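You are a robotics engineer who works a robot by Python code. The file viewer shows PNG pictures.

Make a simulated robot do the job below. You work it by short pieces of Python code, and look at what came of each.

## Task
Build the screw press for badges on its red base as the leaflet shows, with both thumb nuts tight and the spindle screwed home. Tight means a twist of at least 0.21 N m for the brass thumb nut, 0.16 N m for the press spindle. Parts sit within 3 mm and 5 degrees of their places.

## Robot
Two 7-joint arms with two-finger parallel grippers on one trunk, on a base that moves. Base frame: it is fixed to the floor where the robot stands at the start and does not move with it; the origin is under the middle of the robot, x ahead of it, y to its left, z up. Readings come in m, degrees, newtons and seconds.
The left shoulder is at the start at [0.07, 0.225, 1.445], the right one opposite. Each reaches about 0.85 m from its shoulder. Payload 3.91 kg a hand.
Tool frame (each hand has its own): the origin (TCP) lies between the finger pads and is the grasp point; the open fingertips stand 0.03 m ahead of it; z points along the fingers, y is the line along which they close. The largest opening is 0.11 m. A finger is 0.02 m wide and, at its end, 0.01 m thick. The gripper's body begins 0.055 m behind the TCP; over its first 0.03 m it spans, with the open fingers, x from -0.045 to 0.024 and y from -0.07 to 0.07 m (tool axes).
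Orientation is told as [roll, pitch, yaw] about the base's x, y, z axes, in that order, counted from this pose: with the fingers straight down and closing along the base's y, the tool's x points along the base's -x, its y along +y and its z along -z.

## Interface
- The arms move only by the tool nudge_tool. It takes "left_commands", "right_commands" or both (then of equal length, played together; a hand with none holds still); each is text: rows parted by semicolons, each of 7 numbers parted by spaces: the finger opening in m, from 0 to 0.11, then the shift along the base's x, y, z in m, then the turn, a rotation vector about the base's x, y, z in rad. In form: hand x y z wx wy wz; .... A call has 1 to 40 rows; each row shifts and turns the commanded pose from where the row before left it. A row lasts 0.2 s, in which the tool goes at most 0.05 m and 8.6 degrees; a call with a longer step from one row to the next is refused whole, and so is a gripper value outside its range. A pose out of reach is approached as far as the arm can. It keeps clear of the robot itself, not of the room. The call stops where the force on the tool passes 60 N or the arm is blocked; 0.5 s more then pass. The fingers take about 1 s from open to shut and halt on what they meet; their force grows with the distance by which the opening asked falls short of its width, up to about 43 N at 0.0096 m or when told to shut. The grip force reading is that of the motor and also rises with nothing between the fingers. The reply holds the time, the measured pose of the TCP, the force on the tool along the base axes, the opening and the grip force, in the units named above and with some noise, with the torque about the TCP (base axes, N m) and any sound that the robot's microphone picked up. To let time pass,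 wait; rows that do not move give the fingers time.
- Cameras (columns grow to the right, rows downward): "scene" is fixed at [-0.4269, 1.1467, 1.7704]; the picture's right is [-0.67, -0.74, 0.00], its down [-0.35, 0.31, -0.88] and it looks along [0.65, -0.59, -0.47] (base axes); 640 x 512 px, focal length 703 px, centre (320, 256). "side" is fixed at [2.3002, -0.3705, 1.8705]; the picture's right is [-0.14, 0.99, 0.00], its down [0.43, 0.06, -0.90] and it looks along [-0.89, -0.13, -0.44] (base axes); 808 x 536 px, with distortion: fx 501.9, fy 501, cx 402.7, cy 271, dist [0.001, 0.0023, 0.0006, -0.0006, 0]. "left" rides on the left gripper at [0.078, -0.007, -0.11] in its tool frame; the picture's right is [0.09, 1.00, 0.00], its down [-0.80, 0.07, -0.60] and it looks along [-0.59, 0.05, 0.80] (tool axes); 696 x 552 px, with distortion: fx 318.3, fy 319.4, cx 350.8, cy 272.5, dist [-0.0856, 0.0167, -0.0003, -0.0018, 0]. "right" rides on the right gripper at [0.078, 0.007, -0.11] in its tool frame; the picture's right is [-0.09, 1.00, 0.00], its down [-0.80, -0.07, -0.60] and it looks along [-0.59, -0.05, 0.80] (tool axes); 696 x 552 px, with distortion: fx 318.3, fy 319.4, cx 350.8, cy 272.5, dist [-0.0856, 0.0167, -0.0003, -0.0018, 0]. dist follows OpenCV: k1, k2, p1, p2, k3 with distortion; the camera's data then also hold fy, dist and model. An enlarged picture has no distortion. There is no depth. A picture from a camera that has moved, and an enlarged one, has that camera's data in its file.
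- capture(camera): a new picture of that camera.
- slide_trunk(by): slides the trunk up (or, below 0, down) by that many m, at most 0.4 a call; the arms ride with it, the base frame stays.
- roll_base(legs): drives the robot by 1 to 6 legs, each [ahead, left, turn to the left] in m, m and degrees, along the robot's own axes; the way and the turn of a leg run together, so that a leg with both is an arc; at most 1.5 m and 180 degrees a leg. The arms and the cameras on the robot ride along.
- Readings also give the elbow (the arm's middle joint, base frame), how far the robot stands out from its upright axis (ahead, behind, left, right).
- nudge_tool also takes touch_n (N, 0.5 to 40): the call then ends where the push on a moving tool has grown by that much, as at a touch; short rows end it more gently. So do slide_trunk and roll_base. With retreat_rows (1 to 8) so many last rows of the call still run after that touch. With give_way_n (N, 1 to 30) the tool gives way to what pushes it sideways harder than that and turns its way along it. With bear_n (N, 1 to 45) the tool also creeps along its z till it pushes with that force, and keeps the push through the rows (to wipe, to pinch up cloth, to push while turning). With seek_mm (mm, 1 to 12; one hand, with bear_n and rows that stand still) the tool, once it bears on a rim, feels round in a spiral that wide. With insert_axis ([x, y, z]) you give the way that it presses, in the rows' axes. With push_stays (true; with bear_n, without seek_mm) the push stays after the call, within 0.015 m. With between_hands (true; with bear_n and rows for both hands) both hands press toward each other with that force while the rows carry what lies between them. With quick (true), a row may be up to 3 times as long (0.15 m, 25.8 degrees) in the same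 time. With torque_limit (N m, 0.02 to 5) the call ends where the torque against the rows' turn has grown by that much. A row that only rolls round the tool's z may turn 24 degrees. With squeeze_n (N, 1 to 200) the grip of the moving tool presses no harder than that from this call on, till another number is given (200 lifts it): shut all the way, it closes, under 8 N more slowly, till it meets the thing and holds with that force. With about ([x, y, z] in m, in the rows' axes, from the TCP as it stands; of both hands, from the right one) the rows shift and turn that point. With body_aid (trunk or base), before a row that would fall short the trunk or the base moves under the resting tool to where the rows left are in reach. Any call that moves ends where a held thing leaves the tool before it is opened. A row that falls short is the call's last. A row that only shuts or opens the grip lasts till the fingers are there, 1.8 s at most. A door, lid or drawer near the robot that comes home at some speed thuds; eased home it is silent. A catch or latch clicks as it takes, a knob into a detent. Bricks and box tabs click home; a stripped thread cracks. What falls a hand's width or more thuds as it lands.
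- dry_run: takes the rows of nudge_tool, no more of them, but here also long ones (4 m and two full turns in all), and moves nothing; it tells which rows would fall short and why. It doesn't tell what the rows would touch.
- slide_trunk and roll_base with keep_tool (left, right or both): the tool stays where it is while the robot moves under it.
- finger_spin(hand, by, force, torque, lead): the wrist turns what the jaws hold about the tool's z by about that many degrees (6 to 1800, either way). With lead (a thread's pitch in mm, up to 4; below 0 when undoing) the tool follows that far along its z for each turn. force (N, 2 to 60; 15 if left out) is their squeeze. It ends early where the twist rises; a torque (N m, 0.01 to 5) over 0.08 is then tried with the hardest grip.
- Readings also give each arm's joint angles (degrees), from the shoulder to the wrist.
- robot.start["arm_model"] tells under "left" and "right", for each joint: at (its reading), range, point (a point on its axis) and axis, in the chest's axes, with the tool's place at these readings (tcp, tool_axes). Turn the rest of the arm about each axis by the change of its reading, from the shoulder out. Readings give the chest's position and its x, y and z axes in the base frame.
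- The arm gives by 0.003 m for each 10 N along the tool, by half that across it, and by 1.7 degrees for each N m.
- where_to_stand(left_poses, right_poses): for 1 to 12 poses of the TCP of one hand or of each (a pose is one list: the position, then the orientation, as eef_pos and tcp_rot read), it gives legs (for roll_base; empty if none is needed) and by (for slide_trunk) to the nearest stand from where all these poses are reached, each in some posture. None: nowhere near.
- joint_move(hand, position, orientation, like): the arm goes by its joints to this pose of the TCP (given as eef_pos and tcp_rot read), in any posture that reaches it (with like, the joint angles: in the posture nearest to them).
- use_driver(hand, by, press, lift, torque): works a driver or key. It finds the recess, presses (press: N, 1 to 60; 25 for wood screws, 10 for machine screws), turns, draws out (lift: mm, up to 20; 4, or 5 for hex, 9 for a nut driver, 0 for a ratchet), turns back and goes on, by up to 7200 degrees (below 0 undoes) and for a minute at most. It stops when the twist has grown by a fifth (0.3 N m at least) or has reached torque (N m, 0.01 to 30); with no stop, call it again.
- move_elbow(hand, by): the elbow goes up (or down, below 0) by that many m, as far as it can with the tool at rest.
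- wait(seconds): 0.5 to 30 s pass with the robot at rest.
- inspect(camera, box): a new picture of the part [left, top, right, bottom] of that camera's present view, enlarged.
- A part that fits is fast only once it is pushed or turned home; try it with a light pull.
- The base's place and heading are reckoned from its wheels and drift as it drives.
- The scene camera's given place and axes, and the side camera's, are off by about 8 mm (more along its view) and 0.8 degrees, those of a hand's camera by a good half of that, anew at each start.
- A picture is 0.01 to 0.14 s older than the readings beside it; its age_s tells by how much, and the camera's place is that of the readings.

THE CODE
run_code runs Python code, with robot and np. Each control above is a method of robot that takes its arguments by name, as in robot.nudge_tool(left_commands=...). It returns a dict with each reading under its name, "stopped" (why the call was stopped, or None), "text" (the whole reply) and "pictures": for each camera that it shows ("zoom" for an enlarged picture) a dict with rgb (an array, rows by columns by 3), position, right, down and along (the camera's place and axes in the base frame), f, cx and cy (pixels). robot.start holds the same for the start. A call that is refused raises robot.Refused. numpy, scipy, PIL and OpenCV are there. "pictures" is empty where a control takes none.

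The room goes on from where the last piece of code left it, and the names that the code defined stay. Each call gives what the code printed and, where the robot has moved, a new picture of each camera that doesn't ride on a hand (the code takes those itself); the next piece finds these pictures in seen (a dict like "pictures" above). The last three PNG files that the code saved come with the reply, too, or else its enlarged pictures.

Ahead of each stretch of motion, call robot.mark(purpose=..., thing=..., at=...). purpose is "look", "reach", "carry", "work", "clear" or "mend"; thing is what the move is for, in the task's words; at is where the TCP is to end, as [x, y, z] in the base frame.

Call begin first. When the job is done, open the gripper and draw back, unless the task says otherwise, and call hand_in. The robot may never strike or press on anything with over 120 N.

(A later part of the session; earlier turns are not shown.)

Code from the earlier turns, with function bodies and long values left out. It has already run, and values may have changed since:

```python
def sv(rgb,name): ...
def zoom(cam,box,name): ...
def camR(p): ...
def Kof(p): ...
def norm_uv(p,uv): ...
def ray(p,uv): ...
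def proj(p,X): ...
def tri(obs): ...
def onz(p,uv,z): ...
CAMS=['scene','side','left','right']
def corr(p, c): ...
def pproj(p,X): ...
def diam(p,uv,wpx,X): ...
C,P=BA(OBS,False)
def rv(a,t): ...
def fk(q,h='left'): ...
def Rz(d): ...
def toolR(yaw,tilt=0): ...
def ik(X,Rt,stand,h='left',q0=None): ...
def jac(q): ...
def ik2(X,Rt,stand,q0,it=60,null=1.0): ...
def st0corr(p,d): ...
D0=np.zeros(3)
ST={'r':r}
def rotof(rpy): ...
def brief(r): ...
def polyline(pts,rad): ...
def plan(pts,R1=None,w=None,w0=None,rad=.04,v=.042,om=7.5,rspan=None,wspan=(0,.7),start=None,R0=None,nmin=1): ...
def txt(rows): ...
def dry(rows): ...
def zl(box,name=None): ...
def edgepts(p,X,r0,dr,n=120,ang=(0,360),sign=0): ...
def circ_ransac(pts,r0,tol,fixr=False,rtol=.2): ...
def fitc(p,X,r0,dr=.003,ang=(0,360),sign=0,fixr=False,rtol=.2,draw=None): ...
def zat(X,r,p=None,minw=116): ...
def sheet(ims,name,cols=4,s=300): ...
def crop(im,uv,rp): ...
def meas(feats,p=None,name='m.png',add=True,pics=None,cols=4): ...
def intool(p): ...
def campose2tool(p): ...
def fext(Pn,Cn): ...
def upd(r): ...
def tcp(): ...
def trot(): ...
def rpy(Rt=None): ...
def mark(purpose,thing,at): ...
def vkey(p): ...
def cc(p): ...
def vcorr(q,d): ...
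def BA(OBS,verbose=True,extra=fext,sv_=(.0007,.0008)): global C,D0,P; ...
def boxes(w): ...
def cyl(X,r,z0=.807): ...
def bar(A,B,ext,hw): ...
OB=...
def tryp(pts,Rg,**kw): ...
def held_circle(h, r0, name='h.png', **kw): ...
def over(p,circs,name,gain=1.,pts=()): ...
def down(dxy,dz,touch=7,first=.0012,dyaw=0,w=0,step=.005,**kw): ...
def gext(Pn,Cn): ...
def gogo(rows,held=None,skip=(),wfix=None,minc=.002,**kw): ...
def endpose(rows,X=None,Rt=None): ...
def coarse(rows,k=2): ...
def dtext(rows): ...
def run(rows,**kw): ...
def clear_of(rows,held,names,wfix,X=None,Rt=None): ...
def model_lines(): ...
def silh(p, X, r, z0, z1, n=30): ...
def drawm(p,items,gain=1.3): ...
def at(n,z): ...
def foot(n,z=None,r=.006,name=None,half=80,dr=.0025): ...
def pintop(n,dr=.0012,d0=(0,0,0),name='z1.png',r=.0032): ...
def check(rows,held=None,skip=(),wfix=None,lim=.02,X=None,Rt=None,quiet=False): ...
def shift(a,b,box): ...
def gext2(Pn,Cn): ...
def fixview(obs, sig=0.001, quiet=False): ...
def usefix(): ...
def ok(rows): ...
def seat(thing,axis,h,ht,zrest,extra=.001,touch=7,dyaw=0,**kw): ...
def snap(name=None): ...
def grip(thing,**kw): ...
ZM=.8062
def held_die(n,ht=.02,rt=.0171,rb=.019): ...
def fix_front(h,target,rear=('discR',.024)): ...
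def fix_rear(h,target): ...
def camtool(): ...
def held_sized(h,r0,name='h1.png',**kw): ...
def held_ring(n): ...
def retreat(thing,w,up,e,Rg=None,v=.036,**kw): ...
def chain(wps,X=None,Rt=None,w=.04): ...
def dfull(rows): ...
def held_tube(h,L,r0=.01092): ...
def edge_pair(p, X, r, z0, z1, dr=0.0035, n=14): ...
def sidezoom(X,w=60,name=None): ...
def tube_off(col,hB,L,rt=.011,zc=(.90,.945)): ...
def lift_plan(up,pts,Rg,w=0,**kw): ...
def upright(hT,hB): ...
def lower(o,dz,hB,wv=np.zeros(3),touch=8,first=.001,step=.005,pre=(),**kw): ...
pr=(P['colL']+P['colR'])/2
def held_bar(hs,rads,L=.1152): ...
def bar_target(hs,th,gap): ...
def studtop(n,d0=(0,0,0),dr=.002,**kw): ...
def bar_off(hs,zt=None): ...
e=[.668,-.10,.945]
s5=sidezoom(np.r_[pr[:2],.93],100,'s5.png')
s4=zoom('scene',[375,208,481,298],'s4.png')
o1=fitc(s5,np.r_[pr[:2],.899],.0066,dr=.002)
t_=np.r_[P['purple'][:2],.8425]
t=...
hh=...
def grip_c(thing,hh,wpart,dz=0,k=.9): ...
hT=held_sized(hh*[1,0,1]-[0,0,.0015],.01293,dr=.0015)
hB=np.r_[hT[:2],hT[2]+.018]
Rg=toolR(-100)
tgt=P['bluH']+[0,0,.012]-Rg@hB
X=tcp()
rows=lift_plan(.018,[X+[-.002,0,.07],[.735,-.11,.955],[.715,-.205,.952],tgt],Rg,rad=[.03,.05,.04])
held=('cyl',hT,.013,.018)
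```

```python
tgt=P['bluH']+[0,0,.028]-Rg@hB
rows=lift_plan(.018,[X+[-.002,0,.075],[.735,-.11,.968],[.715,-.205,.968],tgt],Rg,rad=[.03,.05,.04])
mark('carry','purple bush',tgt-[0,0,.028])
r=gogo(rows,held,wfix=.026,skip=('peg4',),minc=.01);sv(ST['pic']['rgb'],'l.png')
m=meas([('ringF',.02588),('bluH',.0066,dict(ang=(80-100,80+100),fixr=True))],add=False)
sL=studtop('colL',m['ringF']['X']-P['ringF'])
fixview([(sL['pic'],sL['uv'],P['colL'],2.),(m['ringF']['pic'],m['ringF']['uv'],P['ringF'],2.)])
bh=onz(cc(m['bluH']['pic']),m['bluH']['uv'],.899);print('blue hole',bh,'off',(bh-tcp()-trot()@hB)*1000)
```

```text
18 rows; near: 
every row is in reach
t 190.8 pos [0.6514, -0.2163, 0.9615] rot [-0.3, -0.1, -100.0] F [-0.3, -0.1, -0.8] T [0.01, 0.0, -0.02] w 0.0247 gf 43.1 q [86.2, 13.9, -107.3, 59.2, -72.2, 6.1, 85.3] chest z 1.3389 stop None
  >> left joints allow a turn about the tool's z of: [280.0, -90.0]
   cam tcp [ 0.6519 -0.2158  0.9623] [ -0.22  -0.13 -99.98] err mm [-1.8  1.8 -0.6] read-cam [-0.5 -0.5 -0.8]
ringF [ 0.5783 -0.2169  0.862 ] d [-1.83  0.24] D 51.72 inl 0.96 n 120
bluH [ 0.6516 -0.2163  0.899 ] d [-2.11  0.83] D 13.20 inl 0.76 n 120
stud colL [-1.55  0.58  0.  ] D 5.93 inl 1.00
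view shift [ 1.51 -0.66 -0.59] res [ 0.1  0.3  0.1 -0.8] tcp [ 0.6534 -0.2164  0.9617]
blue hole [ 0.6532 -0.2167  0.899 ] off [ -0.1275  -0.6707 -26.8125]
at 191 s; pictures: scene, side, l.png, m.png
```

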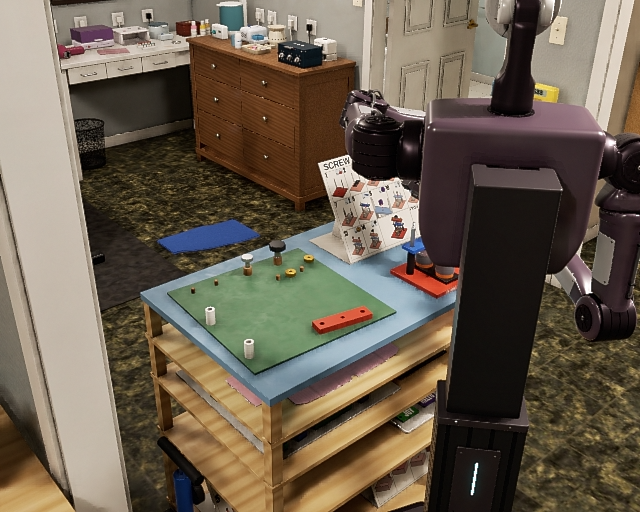

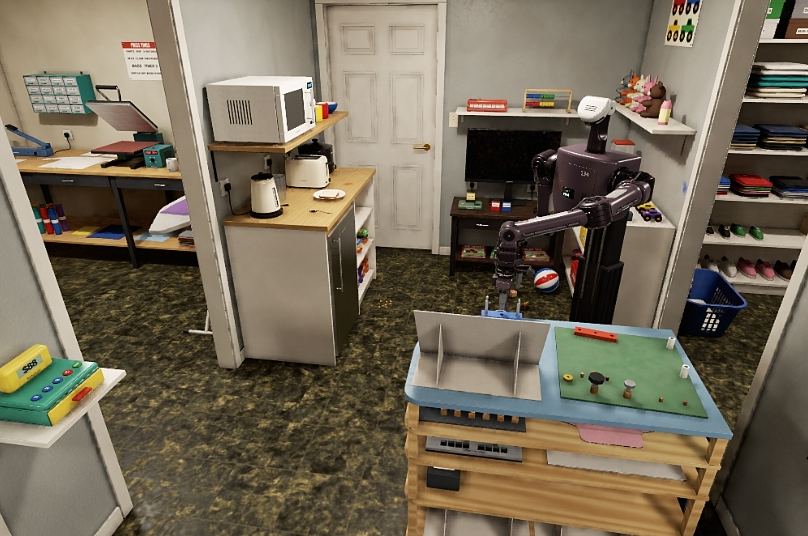

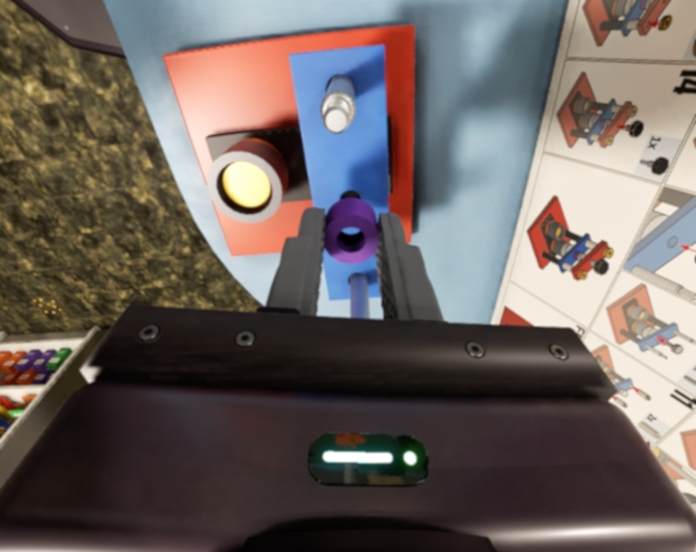

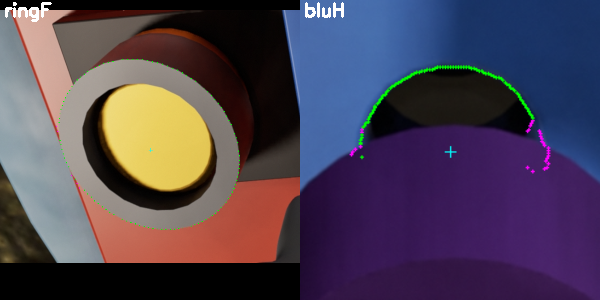

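```python
P['bluH']=bh.copy()
def fix_top(extra=()):
    m=meas([('ringF',.02588)],add=False);sL=studtop('colL',m['ringF']['X']-P['ringF'])
    fixview([(sL['pic'],sL['uv'],P['colL'],2.),(m['ringF']['pic'],m['ringF']['uv'],P['ringF'],2.5)]);return m,sL
Xh=tcp()+trot()@hB
r=lower((Xh-bh)[:2],Xh[2]-.899-.0028,hB,first=.003)
m,sL=fix_top();Xh=tcp()+trot()@hB;print('off',(bh-Xh)*1000)
if np.linalg.norm((bh-Xh)[:2])<.002 and Xh[2]>.8995:
    r=lower((Xh-bh)[:2],Xh[2]-.899+.0008,hB,first=.0003,step=.002,touch=4)
    m,sL=fix_top();Xh=tcp()+trot()@hB;print('off',(bh-Xh)*1000)
sv(ST['pic']['rgb'],'l.png')
```

```text
t 192.3 pos [0.653, -0.2166, 0.9377] rot [-0.3, -0.1, -100.0] F [-0.5, -0.1, -0.2] T [0.02, -0.02, 0.01] w 0.0247 gf 42.2 q [83.6, 12.5, -108.2, 56.2, -70.0, 5.6, 84.0] chest z 1.3389 stop None
  >> left joints allow a turn about the tool's z of: [280.0, -100.0]
   cam tcp [ 0.6537 -0.2174  0.9383] [ -0.25  -0.09 -99.95] err mm [ 0.4 -0.3  0.6] read-cam [-0.7  0.8 -0.6]
ringF [ 0.5794 -0.2184  0.862 ] d [-0.8  -1.22] D 51.67 inl 0.98 n 120
stud colL [-0.5  -0.95  0.  ] D 5.90 inl 1.00
view shift [ 0.45  0.8  -0.6 ] res [ 0.   0.   0.1 -0.5] tcp [ 0.6542 -0.2166  0.9377]
off [-0.8474 -0.5615 -2.8427]
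t 193.1 pos [0.6516, -0.2184, 0.9348] rot [-0.2, -0.1, -100.1] F [0.0, -0.5, 1.3] T [0.0, -0.01, 0.01] w 0.0247 gf 43.3 q [83.3, 12.2, -108.2, 55.9, -69.7, 5.4, 84.0] chest z 1.3389 stop None
  >> left joints allow a turn about the tool's z of: [280.0, -100.0]
   cam tcp [ 0.6519 -0.219   0.935 ] [  -0.24   -0.15 -100.07] err mm [-1.5 -1.8  0.9] read-cam [-0.3  0.6 -0.2]
ringF [ 0.5792 -0.2187  0.862 ] d [-0.97 -1.51] D 51.72 inl 0.98 n 120
stud colL [-0.59 -1.23  0.  ] D 5.91 inl 1.00
view shift [ 0.55  1.06 -0.73] res [-0.   0.   0.2 -0.5] tcp [ 0.6524 -0.2179  0.9343]
off [0.9289 0.8161 0.5928]
at 193 s; pictures: scene, side, m.png, l.png
```

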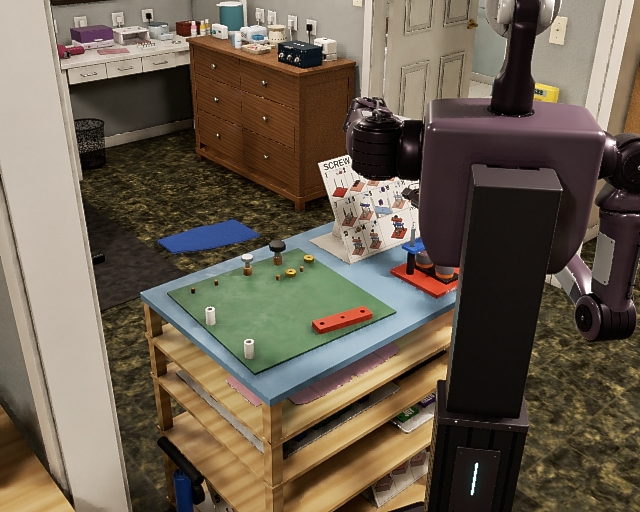

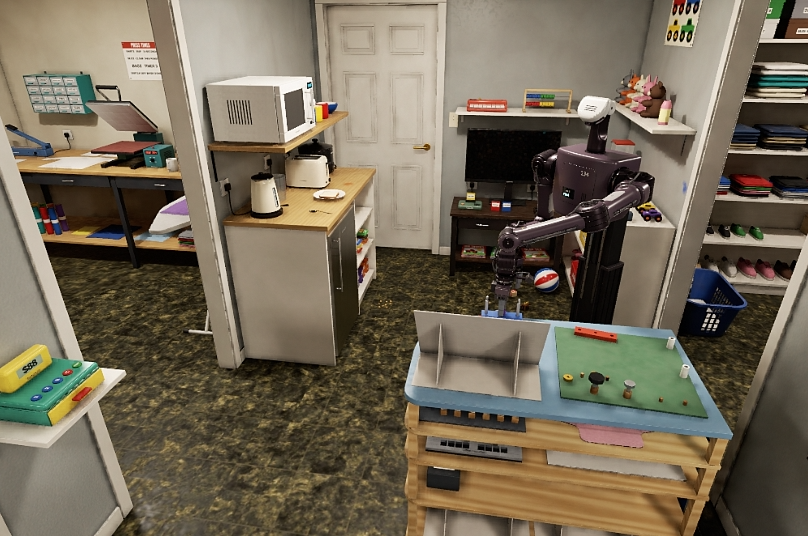

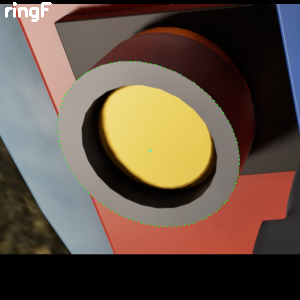

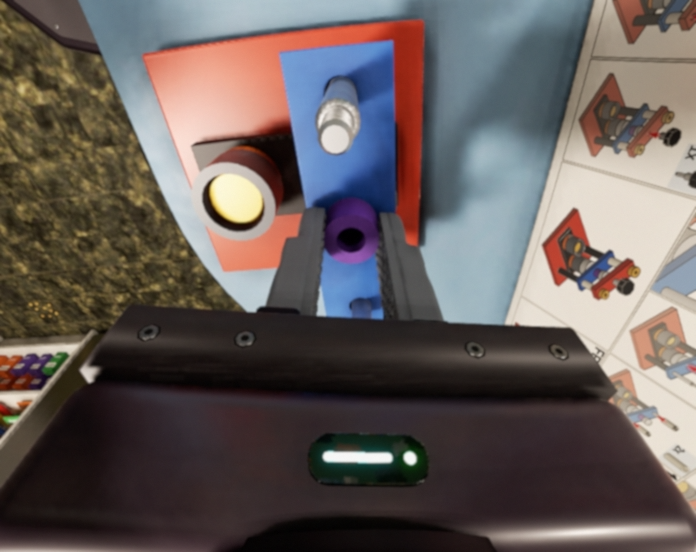

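```python
P['bush']=np.r_[Xh[:2],.917];OB['bush']=cyl(P['bush'],.013,.899)
X=tcp();e=[.725,-.15,.968]
rows=[[.040,0,0,0,0,0,0]]+[[.04,0,0,.011,0,0,0]]*2+plan([X+[0,0,.03],[.705,-.208,.967],e],trot(),w=.04,w0=.04,rad=[.006,.03],v=.036,start=X+[0,0,.022])
mark('clear','purple bush',e);r=gogo(rows,minc=.003);sv(ST['pic']['rgb'],'l.png')
s5=sidezoom(np.r_[pr[:2],.92],70,'s5.png')
o1=fitc(s5,P['bush'],.013,dr=.002);print(o1['X'],o1['inl'])
sr=zoom('scene',[232,232,296,283],'z1.png');sr['cam']='scene';sr['st0']=True
sv(drawm(sr,[('c',P['ram'],.016),('c',P['ram']-[0,0,.01],.016),('c',at('ram',ZM+.026),.012),('c',at('ram',ZM),.012),('c',P['spin'],.024),('c',P['spin']-[0,0,.016],.024),('c',at('spin',ZM+.026),.012),('c',at('spin',ZM),.012)],1.2),'z1.png')
```

```text
8 rows; near: blueP/tip 4mm@0, bush/tip 7mm@0, colL/finger 17mm@5, bush/finger 19mm@0, colR/plug 19mm@0
every row is in reach
t 195.5 pos [0.725, -0.1495, 0.9689] rot [-0.2, 0.0, -100.1] F [0.5, 0.1, 0.1] T [-0.03, 0.02, -0.02] w 0.0397 gf 0.1 q [88.1, 27.7, -108.5, 66.4, -71.4, 6.1, 78.3] chest z 1.3399 stop None
  >> left joints allow a turn about the tool's z of: [270.0, -100.0]
   cam tcp [ 0.725  -0.1516  0.9693] [  -0.16   -0.16 -100.02] err mm [-0.  -1.6  1.3] read-cam [ 0.   2.1 -0.4]
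[ 0.6516 -0.2162  0.917 ] 0.8416666666666667
at 196 s; pictures: scene, side, l.png, s5.png, z1.png
```

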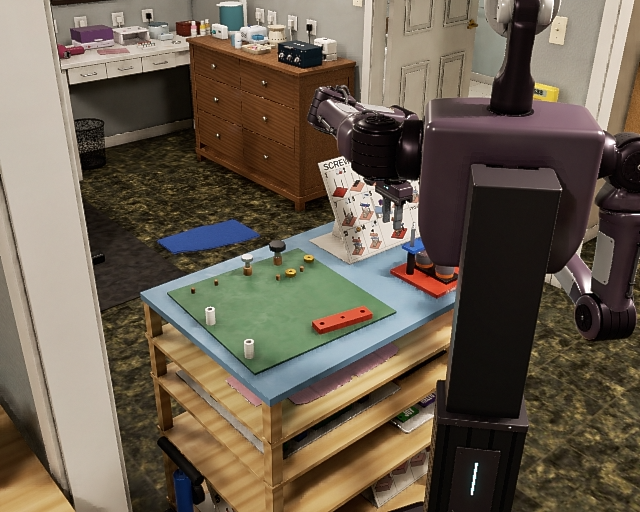

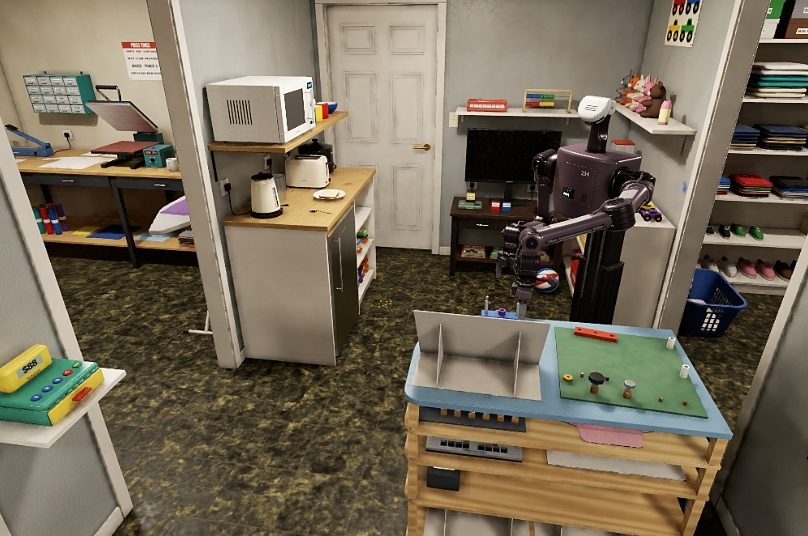

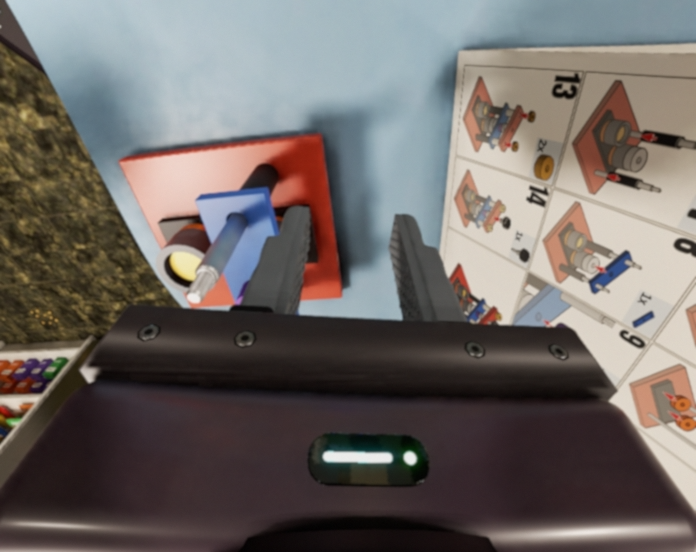

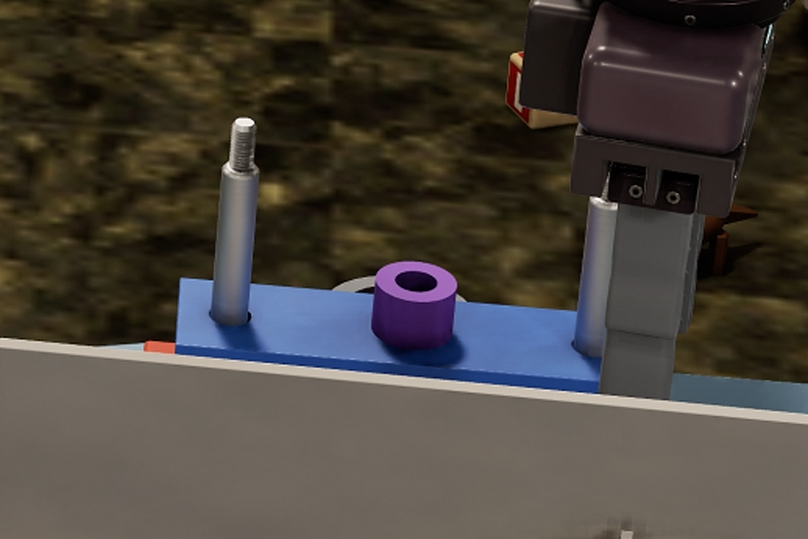

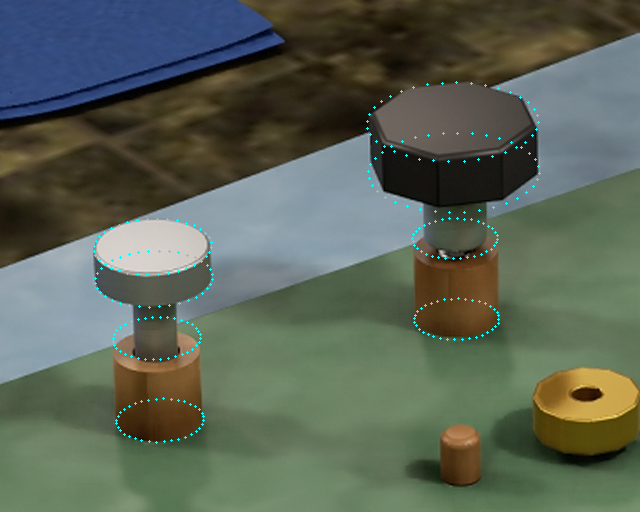

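```python
del OB['peg4']
m=meas([('ringF',.02588,dict(ang=(90,330)))],add=False);sL=studtop('colL',m['ringF']['X']-P['ringF'],dr=.0015)
if sL['inl']>.6: fixview([(sL['pic'],sL['uv'],P['colL'],2.),(m['ringF']['pic'],m['ringF']['uv'],P['ringF'],3.)])
t_=np.r_[P['ram'][:2],.881]
rows=plan([[.80,.03,.96],t_+[-.008,-.004,.04],t_],toolR(-100),w=.046,rad=[.08,.025])
mark('reach','ram',t_)
r=gogo(rows,minc=.004);sv(ST['pic']['rgb'],'l.png')
m=meas([('ram',.0157)],add=False)
hh=trot().T@(m['ram']['X']-tcp());print('in tool',hh*1000)
```

```text
ringF [ 0.5781 -0.2209  0.862 ] d [-2.1  -3.76] D 51.92 inl 0.77 n 120
stud colL [-1.43 -3.06  0.  ] D 6.01 inl 1.00
view shift [ 0.43  1.94 -1.4 ] res [-0.2  0.2  0.7 -1.7] tcp [ 0.7254 -0.1497  0.9679]
13 rows; near: ram/tip 5mm@11
every row is in reach
t 199.1 pos [0.9457, 0.1801, 0.8815] rot [0.2, -0.1, -100.2] F [0.5, -0.4, 0.7] T [0.01, 0.0, -0.03] w 0.0457 gf 0.1 q [76.7, 55.4, -118.9, 43.1, -54.9, 21.8, 35.1] chest z 1.339 stop None
  >> left joints allow a turn about the tool's z of: [220.0, -160.0]
   cam tcp [0.9468 0.1789 0.8822] [   0.17    0.11 -100.13] err mm [ 1.5 -1.4  1.2] read-cam [-1.1  1.2 -0.7]
ram [0.9476 0.1788 0.8608] d [ 2.25 -1.49] D 31.29 inl 0.76 n 120
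in tool [-0.0186  0.6833 21.3537]
at 199 s; pictures: scene, side, l.png, m.png
```

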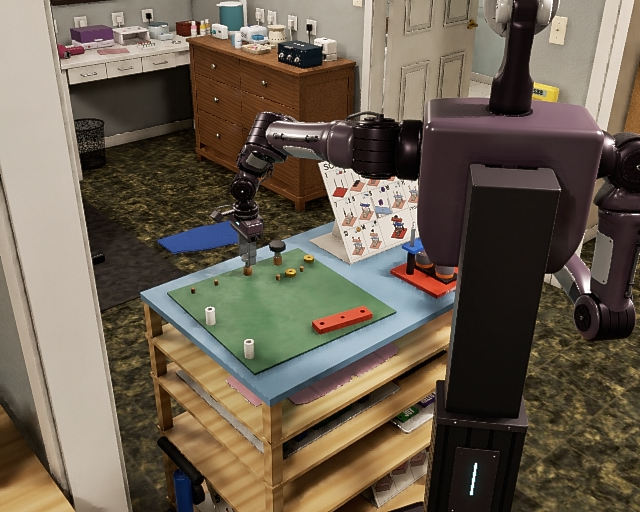

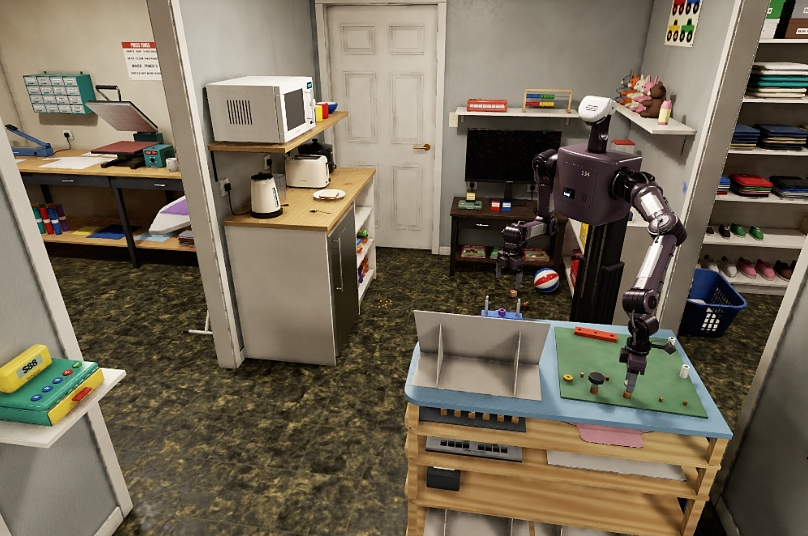

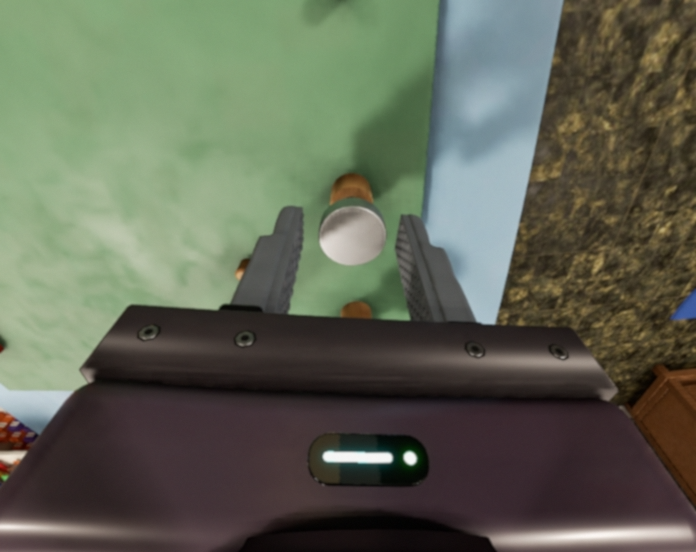

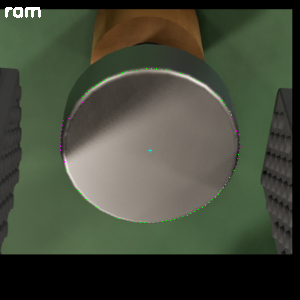

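```python
import inspect
print(tcp(),rpy(),hh,list(OB))
```

```text
[0.9468 0.1789 0.8822] [   0.1735    0.1067 -100.1303] [-0.      0.0007  0.0214] ['colL', 'colR', 'pinF', 'pinR', 'wh1', 'wh2', 'ram', 'nut1', 'nut2', 'spin', 'red', 'leaflet', 'slide', 'discR', 'discF', 'dieF', 'dieR', 'peg0', 'peg1', 'ringR', 'ringF', 'upd', 'tubeR', 'tubeL', 'peg2', 'peg3', 'blueP', 'bush']
at 199 s; pictures: none, as the robot has not moved
```

```python
p=snap('l.png')
print({k:np.round(v,4).tolist() for k,v in P.items()})
```

```text
{'redR': [0.588, 0.0831, 0.8221], 'redM': [0.5994, 0.1397, 0.8223], 'redL': [0.611, 0.1964, 0.8221], 'blkR': [0.705, 0.1356, 0.816], 'blkL': [0.7048, 0.2104, 0.816], 'updie': [0.7103, 0.0628, 0.8314], 'bluR': [0.7769, 0.0337, 0.8162], 'bluM': [0.7805, 0.0914, 0.8162], 'bluL': [0.784, 0.1492, 0.8161], 'or1': [0.6348, 0.308, 0.8159], 'or2': [0.7757, 0.2741, 0.816], 'gold': [0.7027, 0.3384, 0.8257], 'silver': [0.8581, 0.2415, 0.8264], 'wh1': [0.6333, 0.3968, 0.8456], 'wh2': [0.8047, 0.391, 0.8463], 'ring1': [0.8665, 0.3398, 0.8341], 'ring2': [0.8567, 0.1776, 0.8344], 'bt1': [0.9547, 0.3497, 0.8811], 'bt2': [0.9508, 0.2802, 0.8812], 'purple': [0.9698, 0.2375, 0.8242], 'ram': [0.9453, 0.1802, 0.8608], 'matNR': [0.5518, -0.0021, 0.8039], 'colL': [0.6541, -0.1595, 0.9708], 'colR': [0.6534, -0.2747, 0.9708], 'pinF': [0.579, -0.2166, 0.8454], 'baseNL': [0.5319, -0.1319, 0.8139], 'pinR': [0.6538, -0.217, 0.8454], 'baseFL': [0.7044, -0.1326, 0.8124], 'baseFR': [0.7037, -0.2992, 0.8139], 'nut1': [0.8619, 0.0955, 0.821], 'nut2': [0.8921, 0.0054, 0.8215], 'spin': [0.9395, 0.0815, 0.8694], 'cNR': [0.5305, -0.2994, 0.8136], 'cNL': [0.5314, -0.1333, 0.8136], 'footL': [0.654, -0.1595, 0.8141], 'discR': [0.6533, -0.2177, 0.834], 'footR': [0.6534, -0.2747, 0.8141], 'discF':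 [0.579, -0.2166, 0.834], 'dieF': [0.5792, -0.2171, 0.854], 'dieR': [0.6535, -0.2175, 0.854], 'ringR': [0.6531, -0.2171, 0.862], 'ringF': [0.5802, -0.2172, 0.862], 'upd': [0.6534, -0.2165, 0.88], 'bluH': [0.6532, -0.2167, 0.899], 'bush': [0.6523, -0.2175, 0.917]}
at 199 s; pictures: l.png
```

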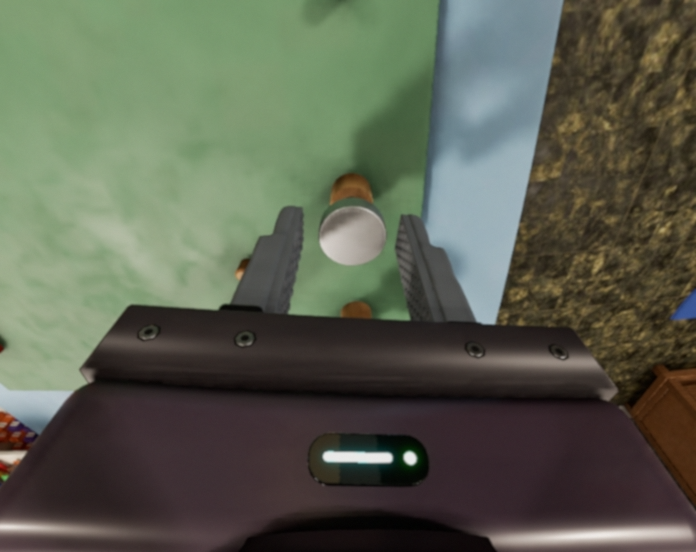

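```python
r=grip('ram')
sv(ST['pic']['rgb'],'l.png')
o=held_circle(hh,.0157,dr=.002)
hR=held_sized(hh,.0157,dr=.002)
```

```text
t 200.9 pos [0.9453, 0.1805, 0.8814] rot [0.0, 0.0, -100.1] F [0.7, 0.0, 0.5] T [-0.05, -0.04, 0.02] w 0.0304 gf 42.6 q [76.7, 55.5, -118.9, 43.1, -55.0, 21.9, 35.0] chest z 1.339 stop None
  >> left joints allow a turn about the tool's z of: [220.0, -160.0]
   cam tcp [0.9451 0.1796 0.8815] [ -0.03   0.01 -99.97] err mm [-1.7  0.8 -0.7] read-cam [ 0.2  0.9 -0.1]
in tool [ 0.34 -0.24 21.35] D 31.33 inl 0.62
in tool [ 0.34 -0.21 21.35] D 31.33 inl 0.61
  by size [ 0.17 -0.2  21.65]
at 201 s; pictures: scene, side, l.png, h.png, h1.png
```

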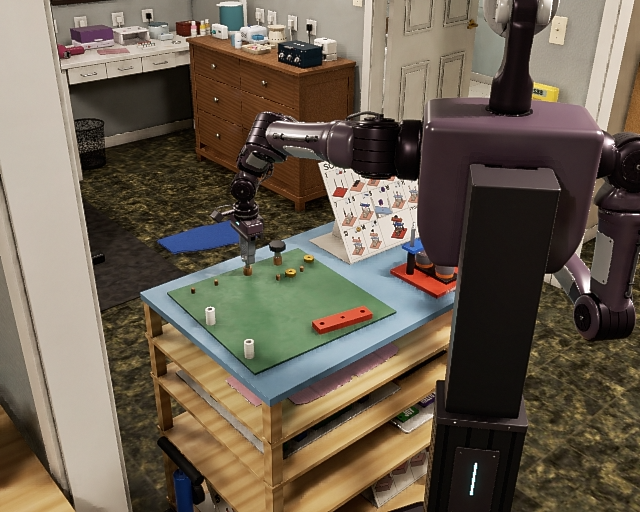

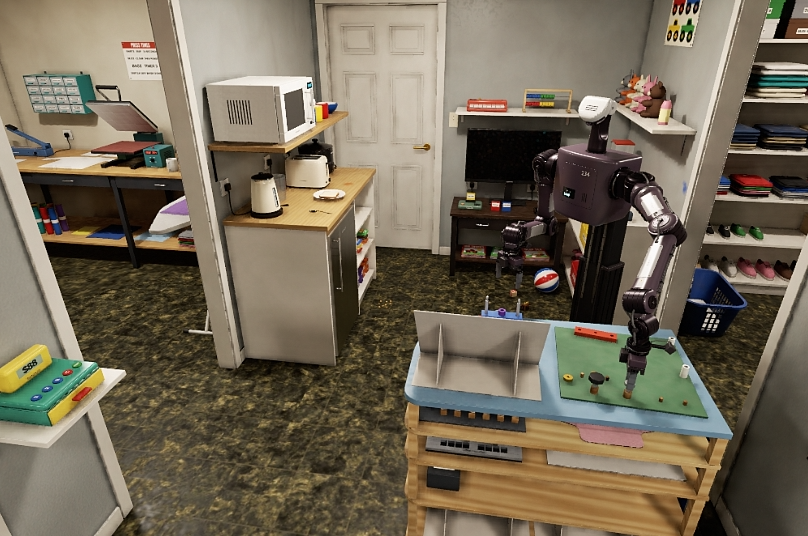

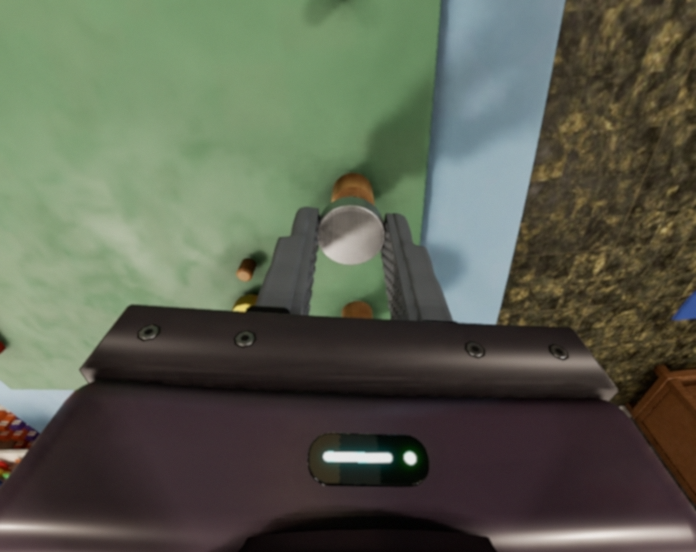

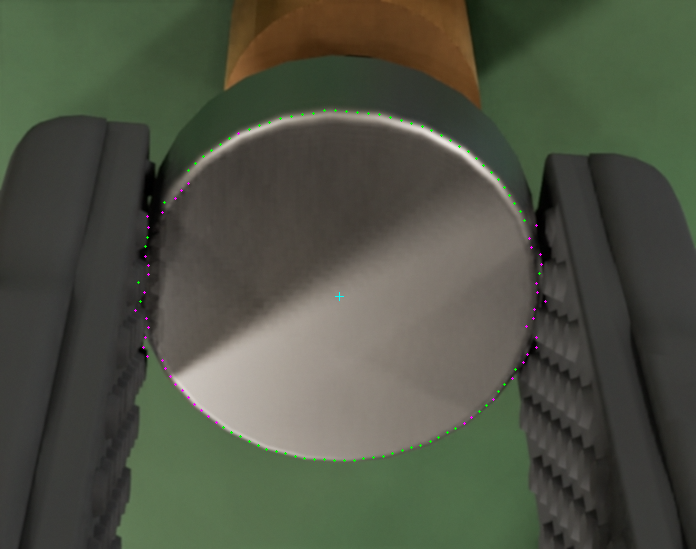

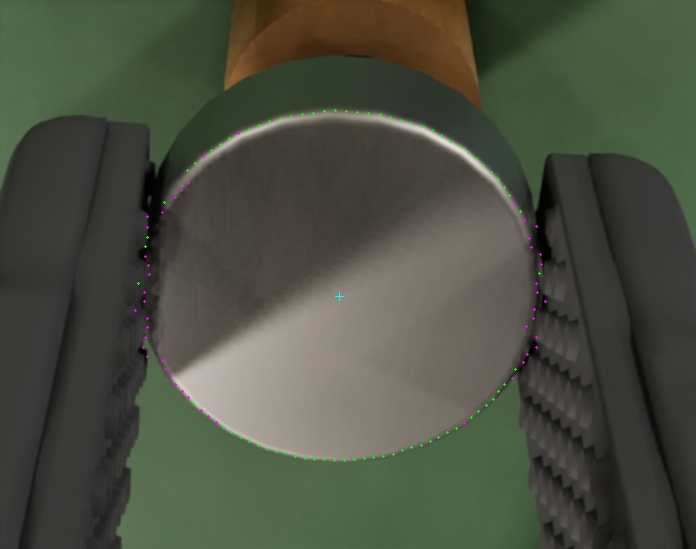

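```python
OB.pop('ram',None)
OB['hold_ram']=cyl([0.9453,0.1802,0.8282],.012)
LR=.0546
Rg=toolR(-100)
hB=hR+[0,0,LR]
ax=np.array([0.6525,-0.2170])
tgt=np.r_[ax,0.917+.004]-Rg@hB
X=tcp()
rows=lift_plan(.03,[X+[0,0,.05],[0.85,0.05,0.985],[0.725,-0.165,1.016],tgt+[0.018,-0.004,.008],tgt],Rg,rad=.035)
print(tgt,len(rows))
c=check(rows,held=('cyl',hR,.016,.010)); c2=check(rows,held=('cyl',hR,.006,LR),skip=('hold_ram',),wfix=.031)
print(dfull(rows))
```

```text
[ 0.6527 -0.2172  0.9972] 17
17 rows; near: 
17 rows; near: bush/held 4mm@16
every row is in reach
at 201 s; pictures: scene, side
```

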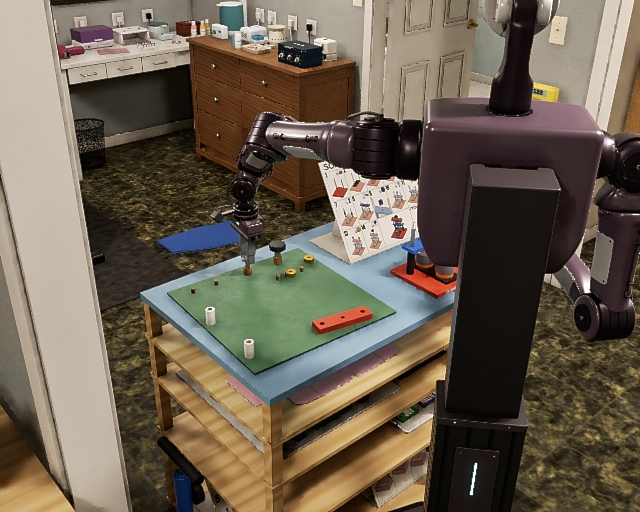

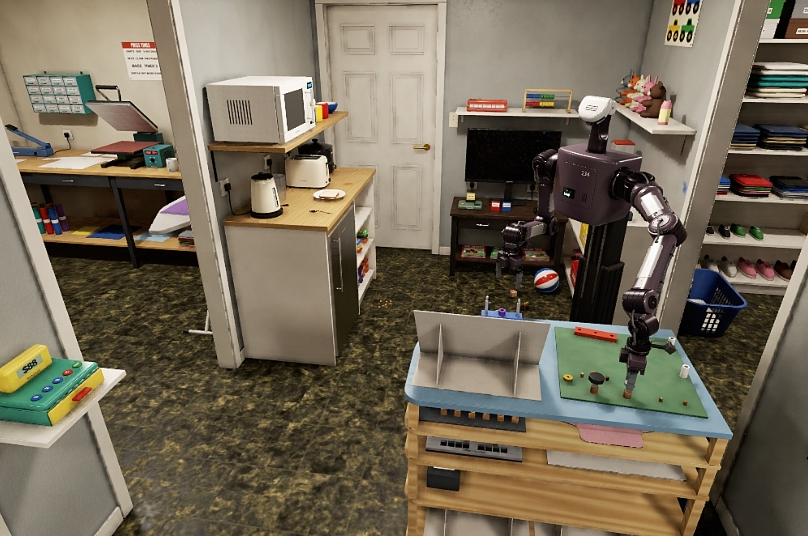

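```python
tgt=np.r_[ax,0.917+.005]-Rg@hB
rows=lift_plan(.03,[X+[0,0,.05],[0.85,0.05,0.985],[0.725,-0.165,1.016],tgt+[0.018,-0.004,.008],tgt],Rg,rad=.035)
mark('carry','ram',tgt)
r=gogo(rows,held=('cyl',hR,.006,LR),skip=('hold_ram',),wfix=.031)
sv(ST['pic']['rgb'],'l.png')
z=zat(P['bush'],.022);sv(z['rgb'],'z1.png')
s=sidezoom(np.r_[P['bush'][:2],.94],60,'z2.png')
```

```text
17 rows; near: bush/held 5mm@16
every row is in reach
t 205.4 pos [0.6501, -0.2158, 0.9975] rot [0.0, 0.1, -100.1] F [0.5, -0.5, -1.8] T [0.0, -0.03, 0.02] w 0.0304 gf 42.6 q [93.7, 14.3, -113.3, 64.6, -71.0, 12.5, 90.1] chest z 1.3385 stop None
  >> left joints allow a turn about the tool's z of: [280.0, -90.0]
   cam tcp [ 0.6513 -0.2161  0.9984] [  -0.02    0.12 -100.17] err mm [-1.3  1.1  0.2] read-cam [-1.2  0.3 -0.9]
at 205 s; pictures: scene, side, l.png, z1.png, z2.png
```

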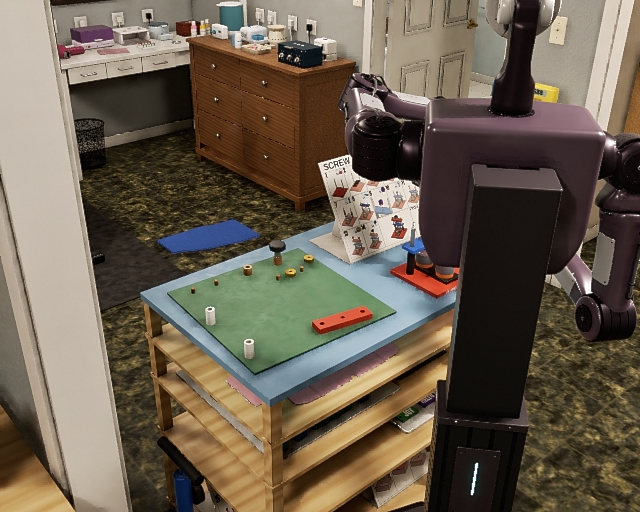

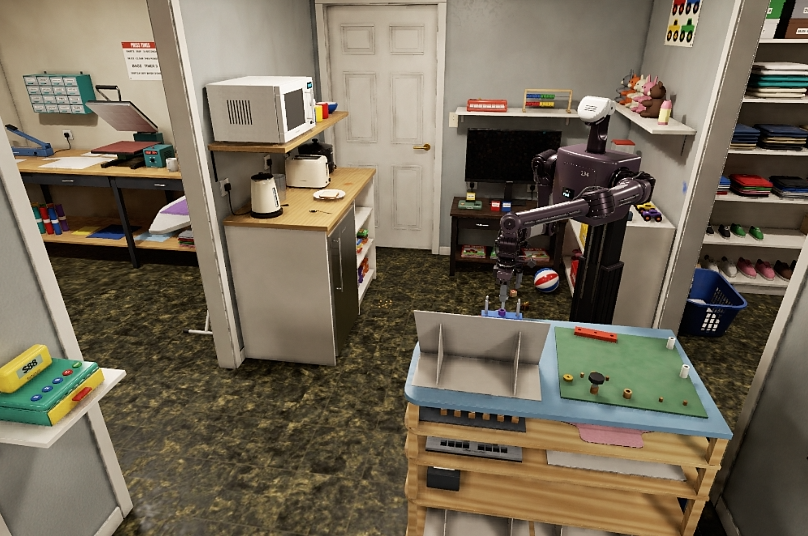

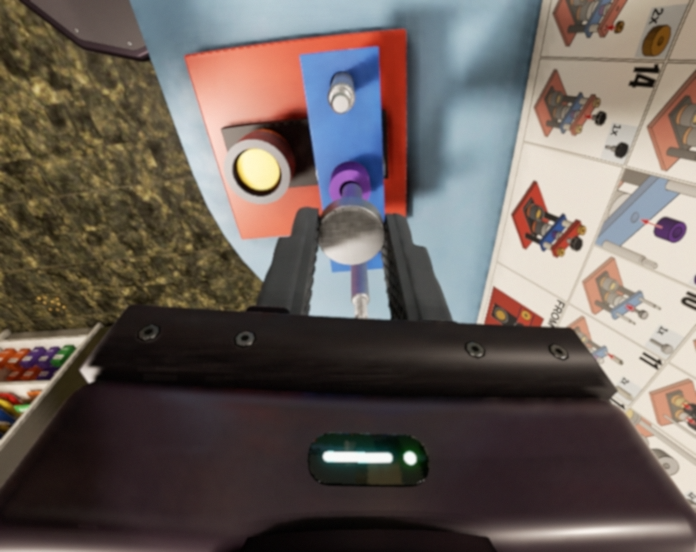

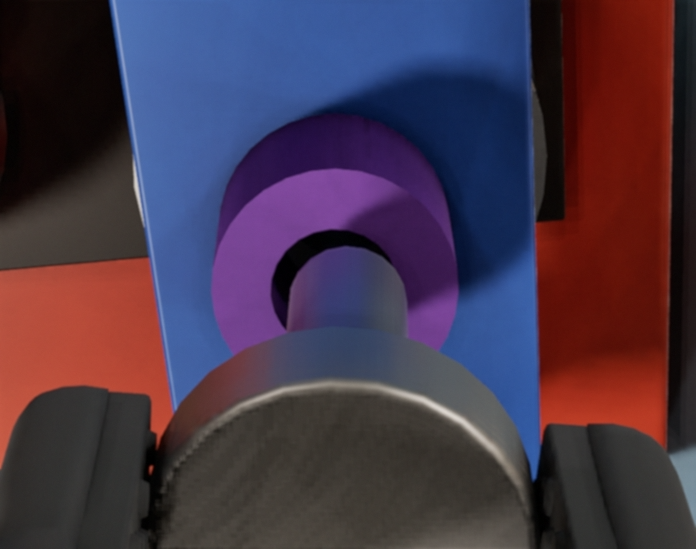

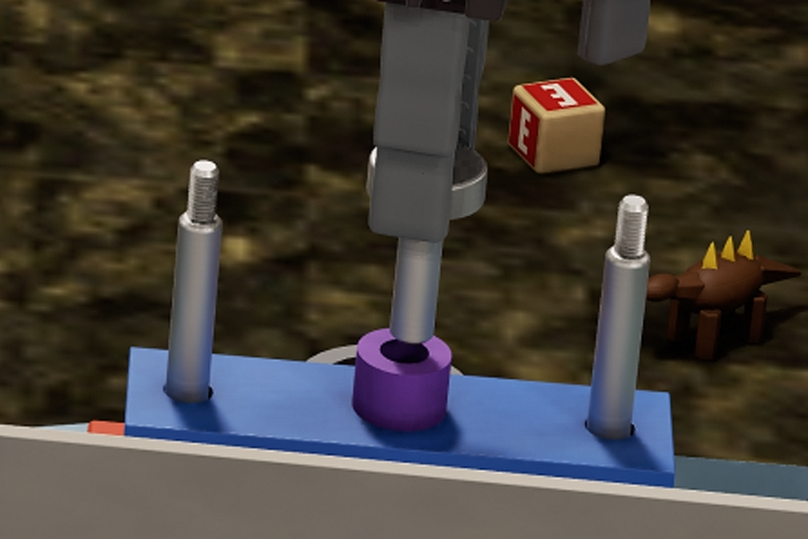

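```python
mm,sL=fix_top()
mb=meas([('bush',.013,dict(dr=.002))],add=False,name='m.png')
hR=held_sized(hR,.0157,dr=.0015)
ob=held_circle(hR+[0,0,LR],.0058,dr=.0015,ang=(110,250),fixr=True,name='h2.png')
Xt=tcp()+trot()@hR;Xb=tcp()+trot()@ob['h'];print('top',Xt,'tip',Xb)
s=sidezoom(np.r_[P['bush'][:2],.94],60)
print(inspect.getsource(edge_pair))
for nm,C,rr,z0,z1 in [('colL',P['colL'],.006,.905,.945),('colR',P['colR'],.006,.905,.945),('bush',P['bush'],.013,.902,.914),('ram',Xb,.006,.928,.95)]:
    a,u,e=edge_pair(s,C,rr,z0,z1);print(nm,round(a*1000,2),u,round(e*1000,2),'abs',round((C@u+a)*1000,2))
sv(drawm(s,[('c',Xb,.006),('c',P['bush'],.013),('c',P['bush'],.0067),('c',Xt,.016)]),'z2.png')
```

```text
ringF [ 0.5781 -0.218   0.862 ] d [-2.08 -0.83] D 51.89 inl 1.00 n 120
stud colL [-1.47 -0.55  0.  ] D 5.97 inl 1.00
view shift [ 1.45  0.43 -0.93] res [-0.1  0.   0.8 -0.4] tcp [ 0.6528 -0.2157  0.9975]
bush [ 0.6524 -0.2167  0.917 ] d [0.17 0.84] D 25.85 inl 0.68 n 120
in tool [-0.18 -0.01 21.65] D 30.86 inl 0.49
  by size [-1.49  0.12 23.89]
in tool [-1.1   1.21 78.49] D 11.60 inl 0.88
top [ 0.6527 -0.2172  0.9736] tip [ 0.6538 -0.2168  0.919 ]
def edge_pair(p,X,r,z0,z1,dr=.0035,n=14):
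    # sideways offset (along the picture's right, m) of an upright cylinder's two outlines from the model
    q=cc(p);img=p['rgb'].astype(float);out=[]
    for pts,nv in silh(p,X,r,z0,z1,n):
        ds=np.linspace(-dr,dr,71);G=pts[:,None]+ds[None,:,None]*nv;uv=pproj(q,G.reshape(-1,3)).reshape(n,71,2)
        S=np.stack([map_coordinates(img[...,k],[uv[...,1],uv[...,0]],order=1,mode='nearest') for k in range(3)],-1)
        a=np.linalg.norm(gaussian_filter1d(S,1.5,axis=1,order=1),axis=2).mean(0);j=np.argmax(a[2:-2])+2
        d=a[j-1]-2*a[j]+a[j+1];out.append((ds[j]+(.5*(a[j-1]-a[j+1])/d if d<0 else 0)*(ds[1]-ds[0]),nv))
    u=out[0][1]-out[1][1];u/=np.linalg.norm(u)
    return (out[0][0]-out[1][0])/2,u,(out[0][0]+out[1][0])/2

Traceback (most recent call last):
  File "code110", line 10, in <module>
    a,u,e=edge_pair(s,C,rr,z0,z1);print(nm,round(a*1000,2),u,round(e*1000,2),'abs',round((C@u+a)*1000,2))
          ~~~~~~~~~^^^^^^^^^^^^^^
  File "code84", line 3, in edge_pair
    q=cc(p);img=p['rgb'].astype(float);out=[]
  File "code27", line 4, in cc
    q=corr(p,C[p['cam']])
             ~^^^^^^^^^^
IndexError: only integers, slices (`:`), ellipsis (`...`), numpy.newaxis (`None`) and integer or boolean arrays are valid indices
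at 205 s; pictures: m.png, h1.png, h2.png
```

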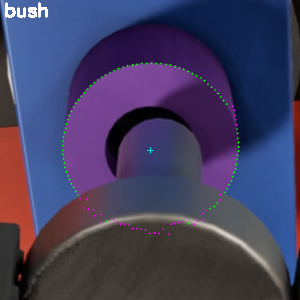

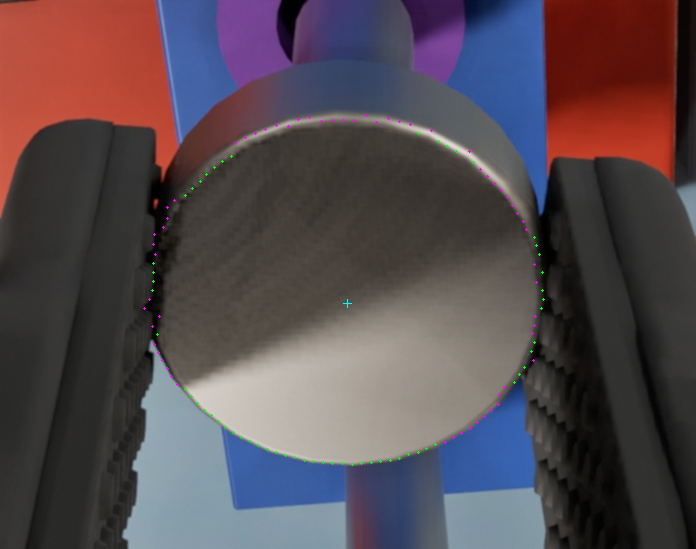

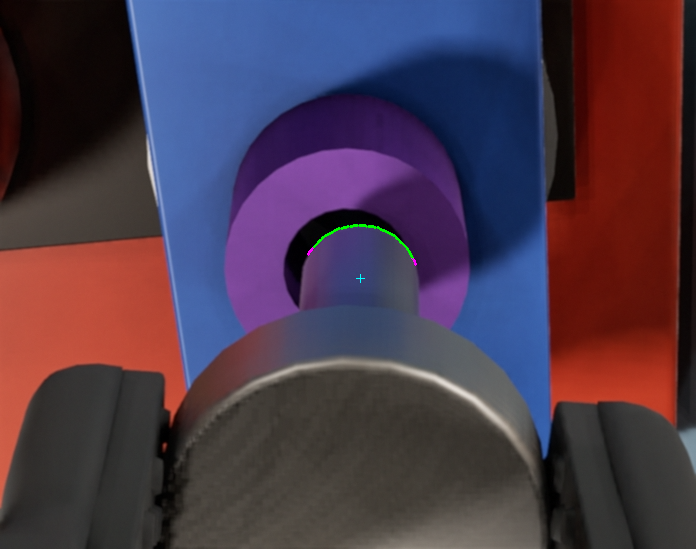

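```python
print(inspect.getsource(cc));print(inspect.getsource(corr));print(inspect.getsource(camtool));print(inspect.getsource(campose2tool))
import gc,linecache
for k,v in list(globals().items()):
    if isinstance(v,dict) and ('side' in v or 'left' in v or 'scene' in v):
        try: print(k,{a:(np.shape(b) if not isinstance(b,dict) else 'dict') for a,b in v.items()})
        except Exception as e: print(k,e)
import re
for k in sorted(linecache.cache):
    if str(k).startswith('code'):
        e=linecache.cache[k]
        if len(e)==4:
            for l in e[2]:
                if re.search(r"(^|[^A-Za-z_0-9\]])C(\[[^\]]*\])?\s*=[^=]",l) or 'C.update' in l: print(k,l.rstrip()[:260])
```

```text
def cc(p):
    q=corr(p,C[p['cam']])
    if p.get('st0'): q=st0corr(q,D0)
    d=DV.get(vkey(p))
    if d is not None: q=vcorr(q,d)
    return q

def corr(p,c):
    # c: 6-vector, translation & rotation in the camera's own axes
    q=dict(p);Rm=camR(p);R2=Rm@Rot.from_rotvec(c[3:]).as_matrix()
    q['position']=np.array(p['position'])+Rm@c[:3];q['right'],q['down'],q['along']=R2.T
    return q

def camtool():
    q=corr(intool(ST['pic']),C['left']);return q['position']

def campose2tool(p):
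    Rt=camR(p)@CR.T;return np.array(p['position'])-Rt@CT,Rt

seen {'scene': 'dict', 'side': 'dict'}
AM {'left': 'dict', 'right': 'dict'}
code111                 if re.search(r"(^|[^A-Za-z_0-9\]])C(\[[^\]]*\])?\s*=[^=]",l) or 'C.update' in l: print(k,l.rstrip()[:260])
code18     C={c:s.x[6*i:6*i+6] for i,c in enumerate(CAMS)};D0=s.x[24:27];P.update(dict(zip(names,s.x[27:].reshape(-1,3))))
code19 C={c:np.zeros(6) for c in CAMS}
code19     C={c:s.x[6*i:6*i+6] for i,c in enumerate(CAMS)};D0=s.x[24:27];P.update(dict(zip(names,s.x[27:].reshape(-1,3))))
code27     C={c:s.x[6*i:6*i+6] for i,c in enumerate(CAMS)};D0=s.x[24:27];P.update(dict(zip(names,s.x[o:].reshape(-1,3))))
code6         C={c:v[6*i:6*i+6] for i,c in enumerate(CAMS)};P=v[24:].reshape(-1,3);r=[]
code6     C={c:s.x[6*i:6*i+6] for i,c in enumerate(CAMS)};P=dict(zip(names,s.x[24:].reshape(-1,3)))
at 205 s; pictures: none, as the robot has not moved
```

```python
print(D0, None if D0.base is None else D0.base.shape, CAMS)
sx=D0.base
C={c:np.array(sx[6*i:6*i+6]) for i,c in enumerate(CAMS)};C_BACKUP={k:v.copy() for k,v in C.items()}
for k,v in C.items(): print(k,np.round(v[:3]*1000,2),np.round(np.degrees(v[3:]),3))
print(np.allclose(sx[24:27],D0))
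mb=meas([('bush',.013,dict(dr=.002))],add=False,name='m.png')
```

```text
[0.0039 0.0119 0.0306] (216,) ['scene', 'side', 'left', 'right']
scene [ -2.47  -0.61 -12.49] [-0.389  0.269 -0.63 ]
side [ 9.16 -0.95  7.21] [-0.074 -0.127  0.286]
left [-0.8   0.76  3.56] [-0.178  0.202  0.475]
right [-4.49 -2.78 -5.72] [ 0.186 -0.11  -0.122]
True
bush [ 0.6524 -0.2167  0.917 ] d [0.16 0.85] D 25.84 inl 0.69 n 120
at 205 s; pictures: m.png
```

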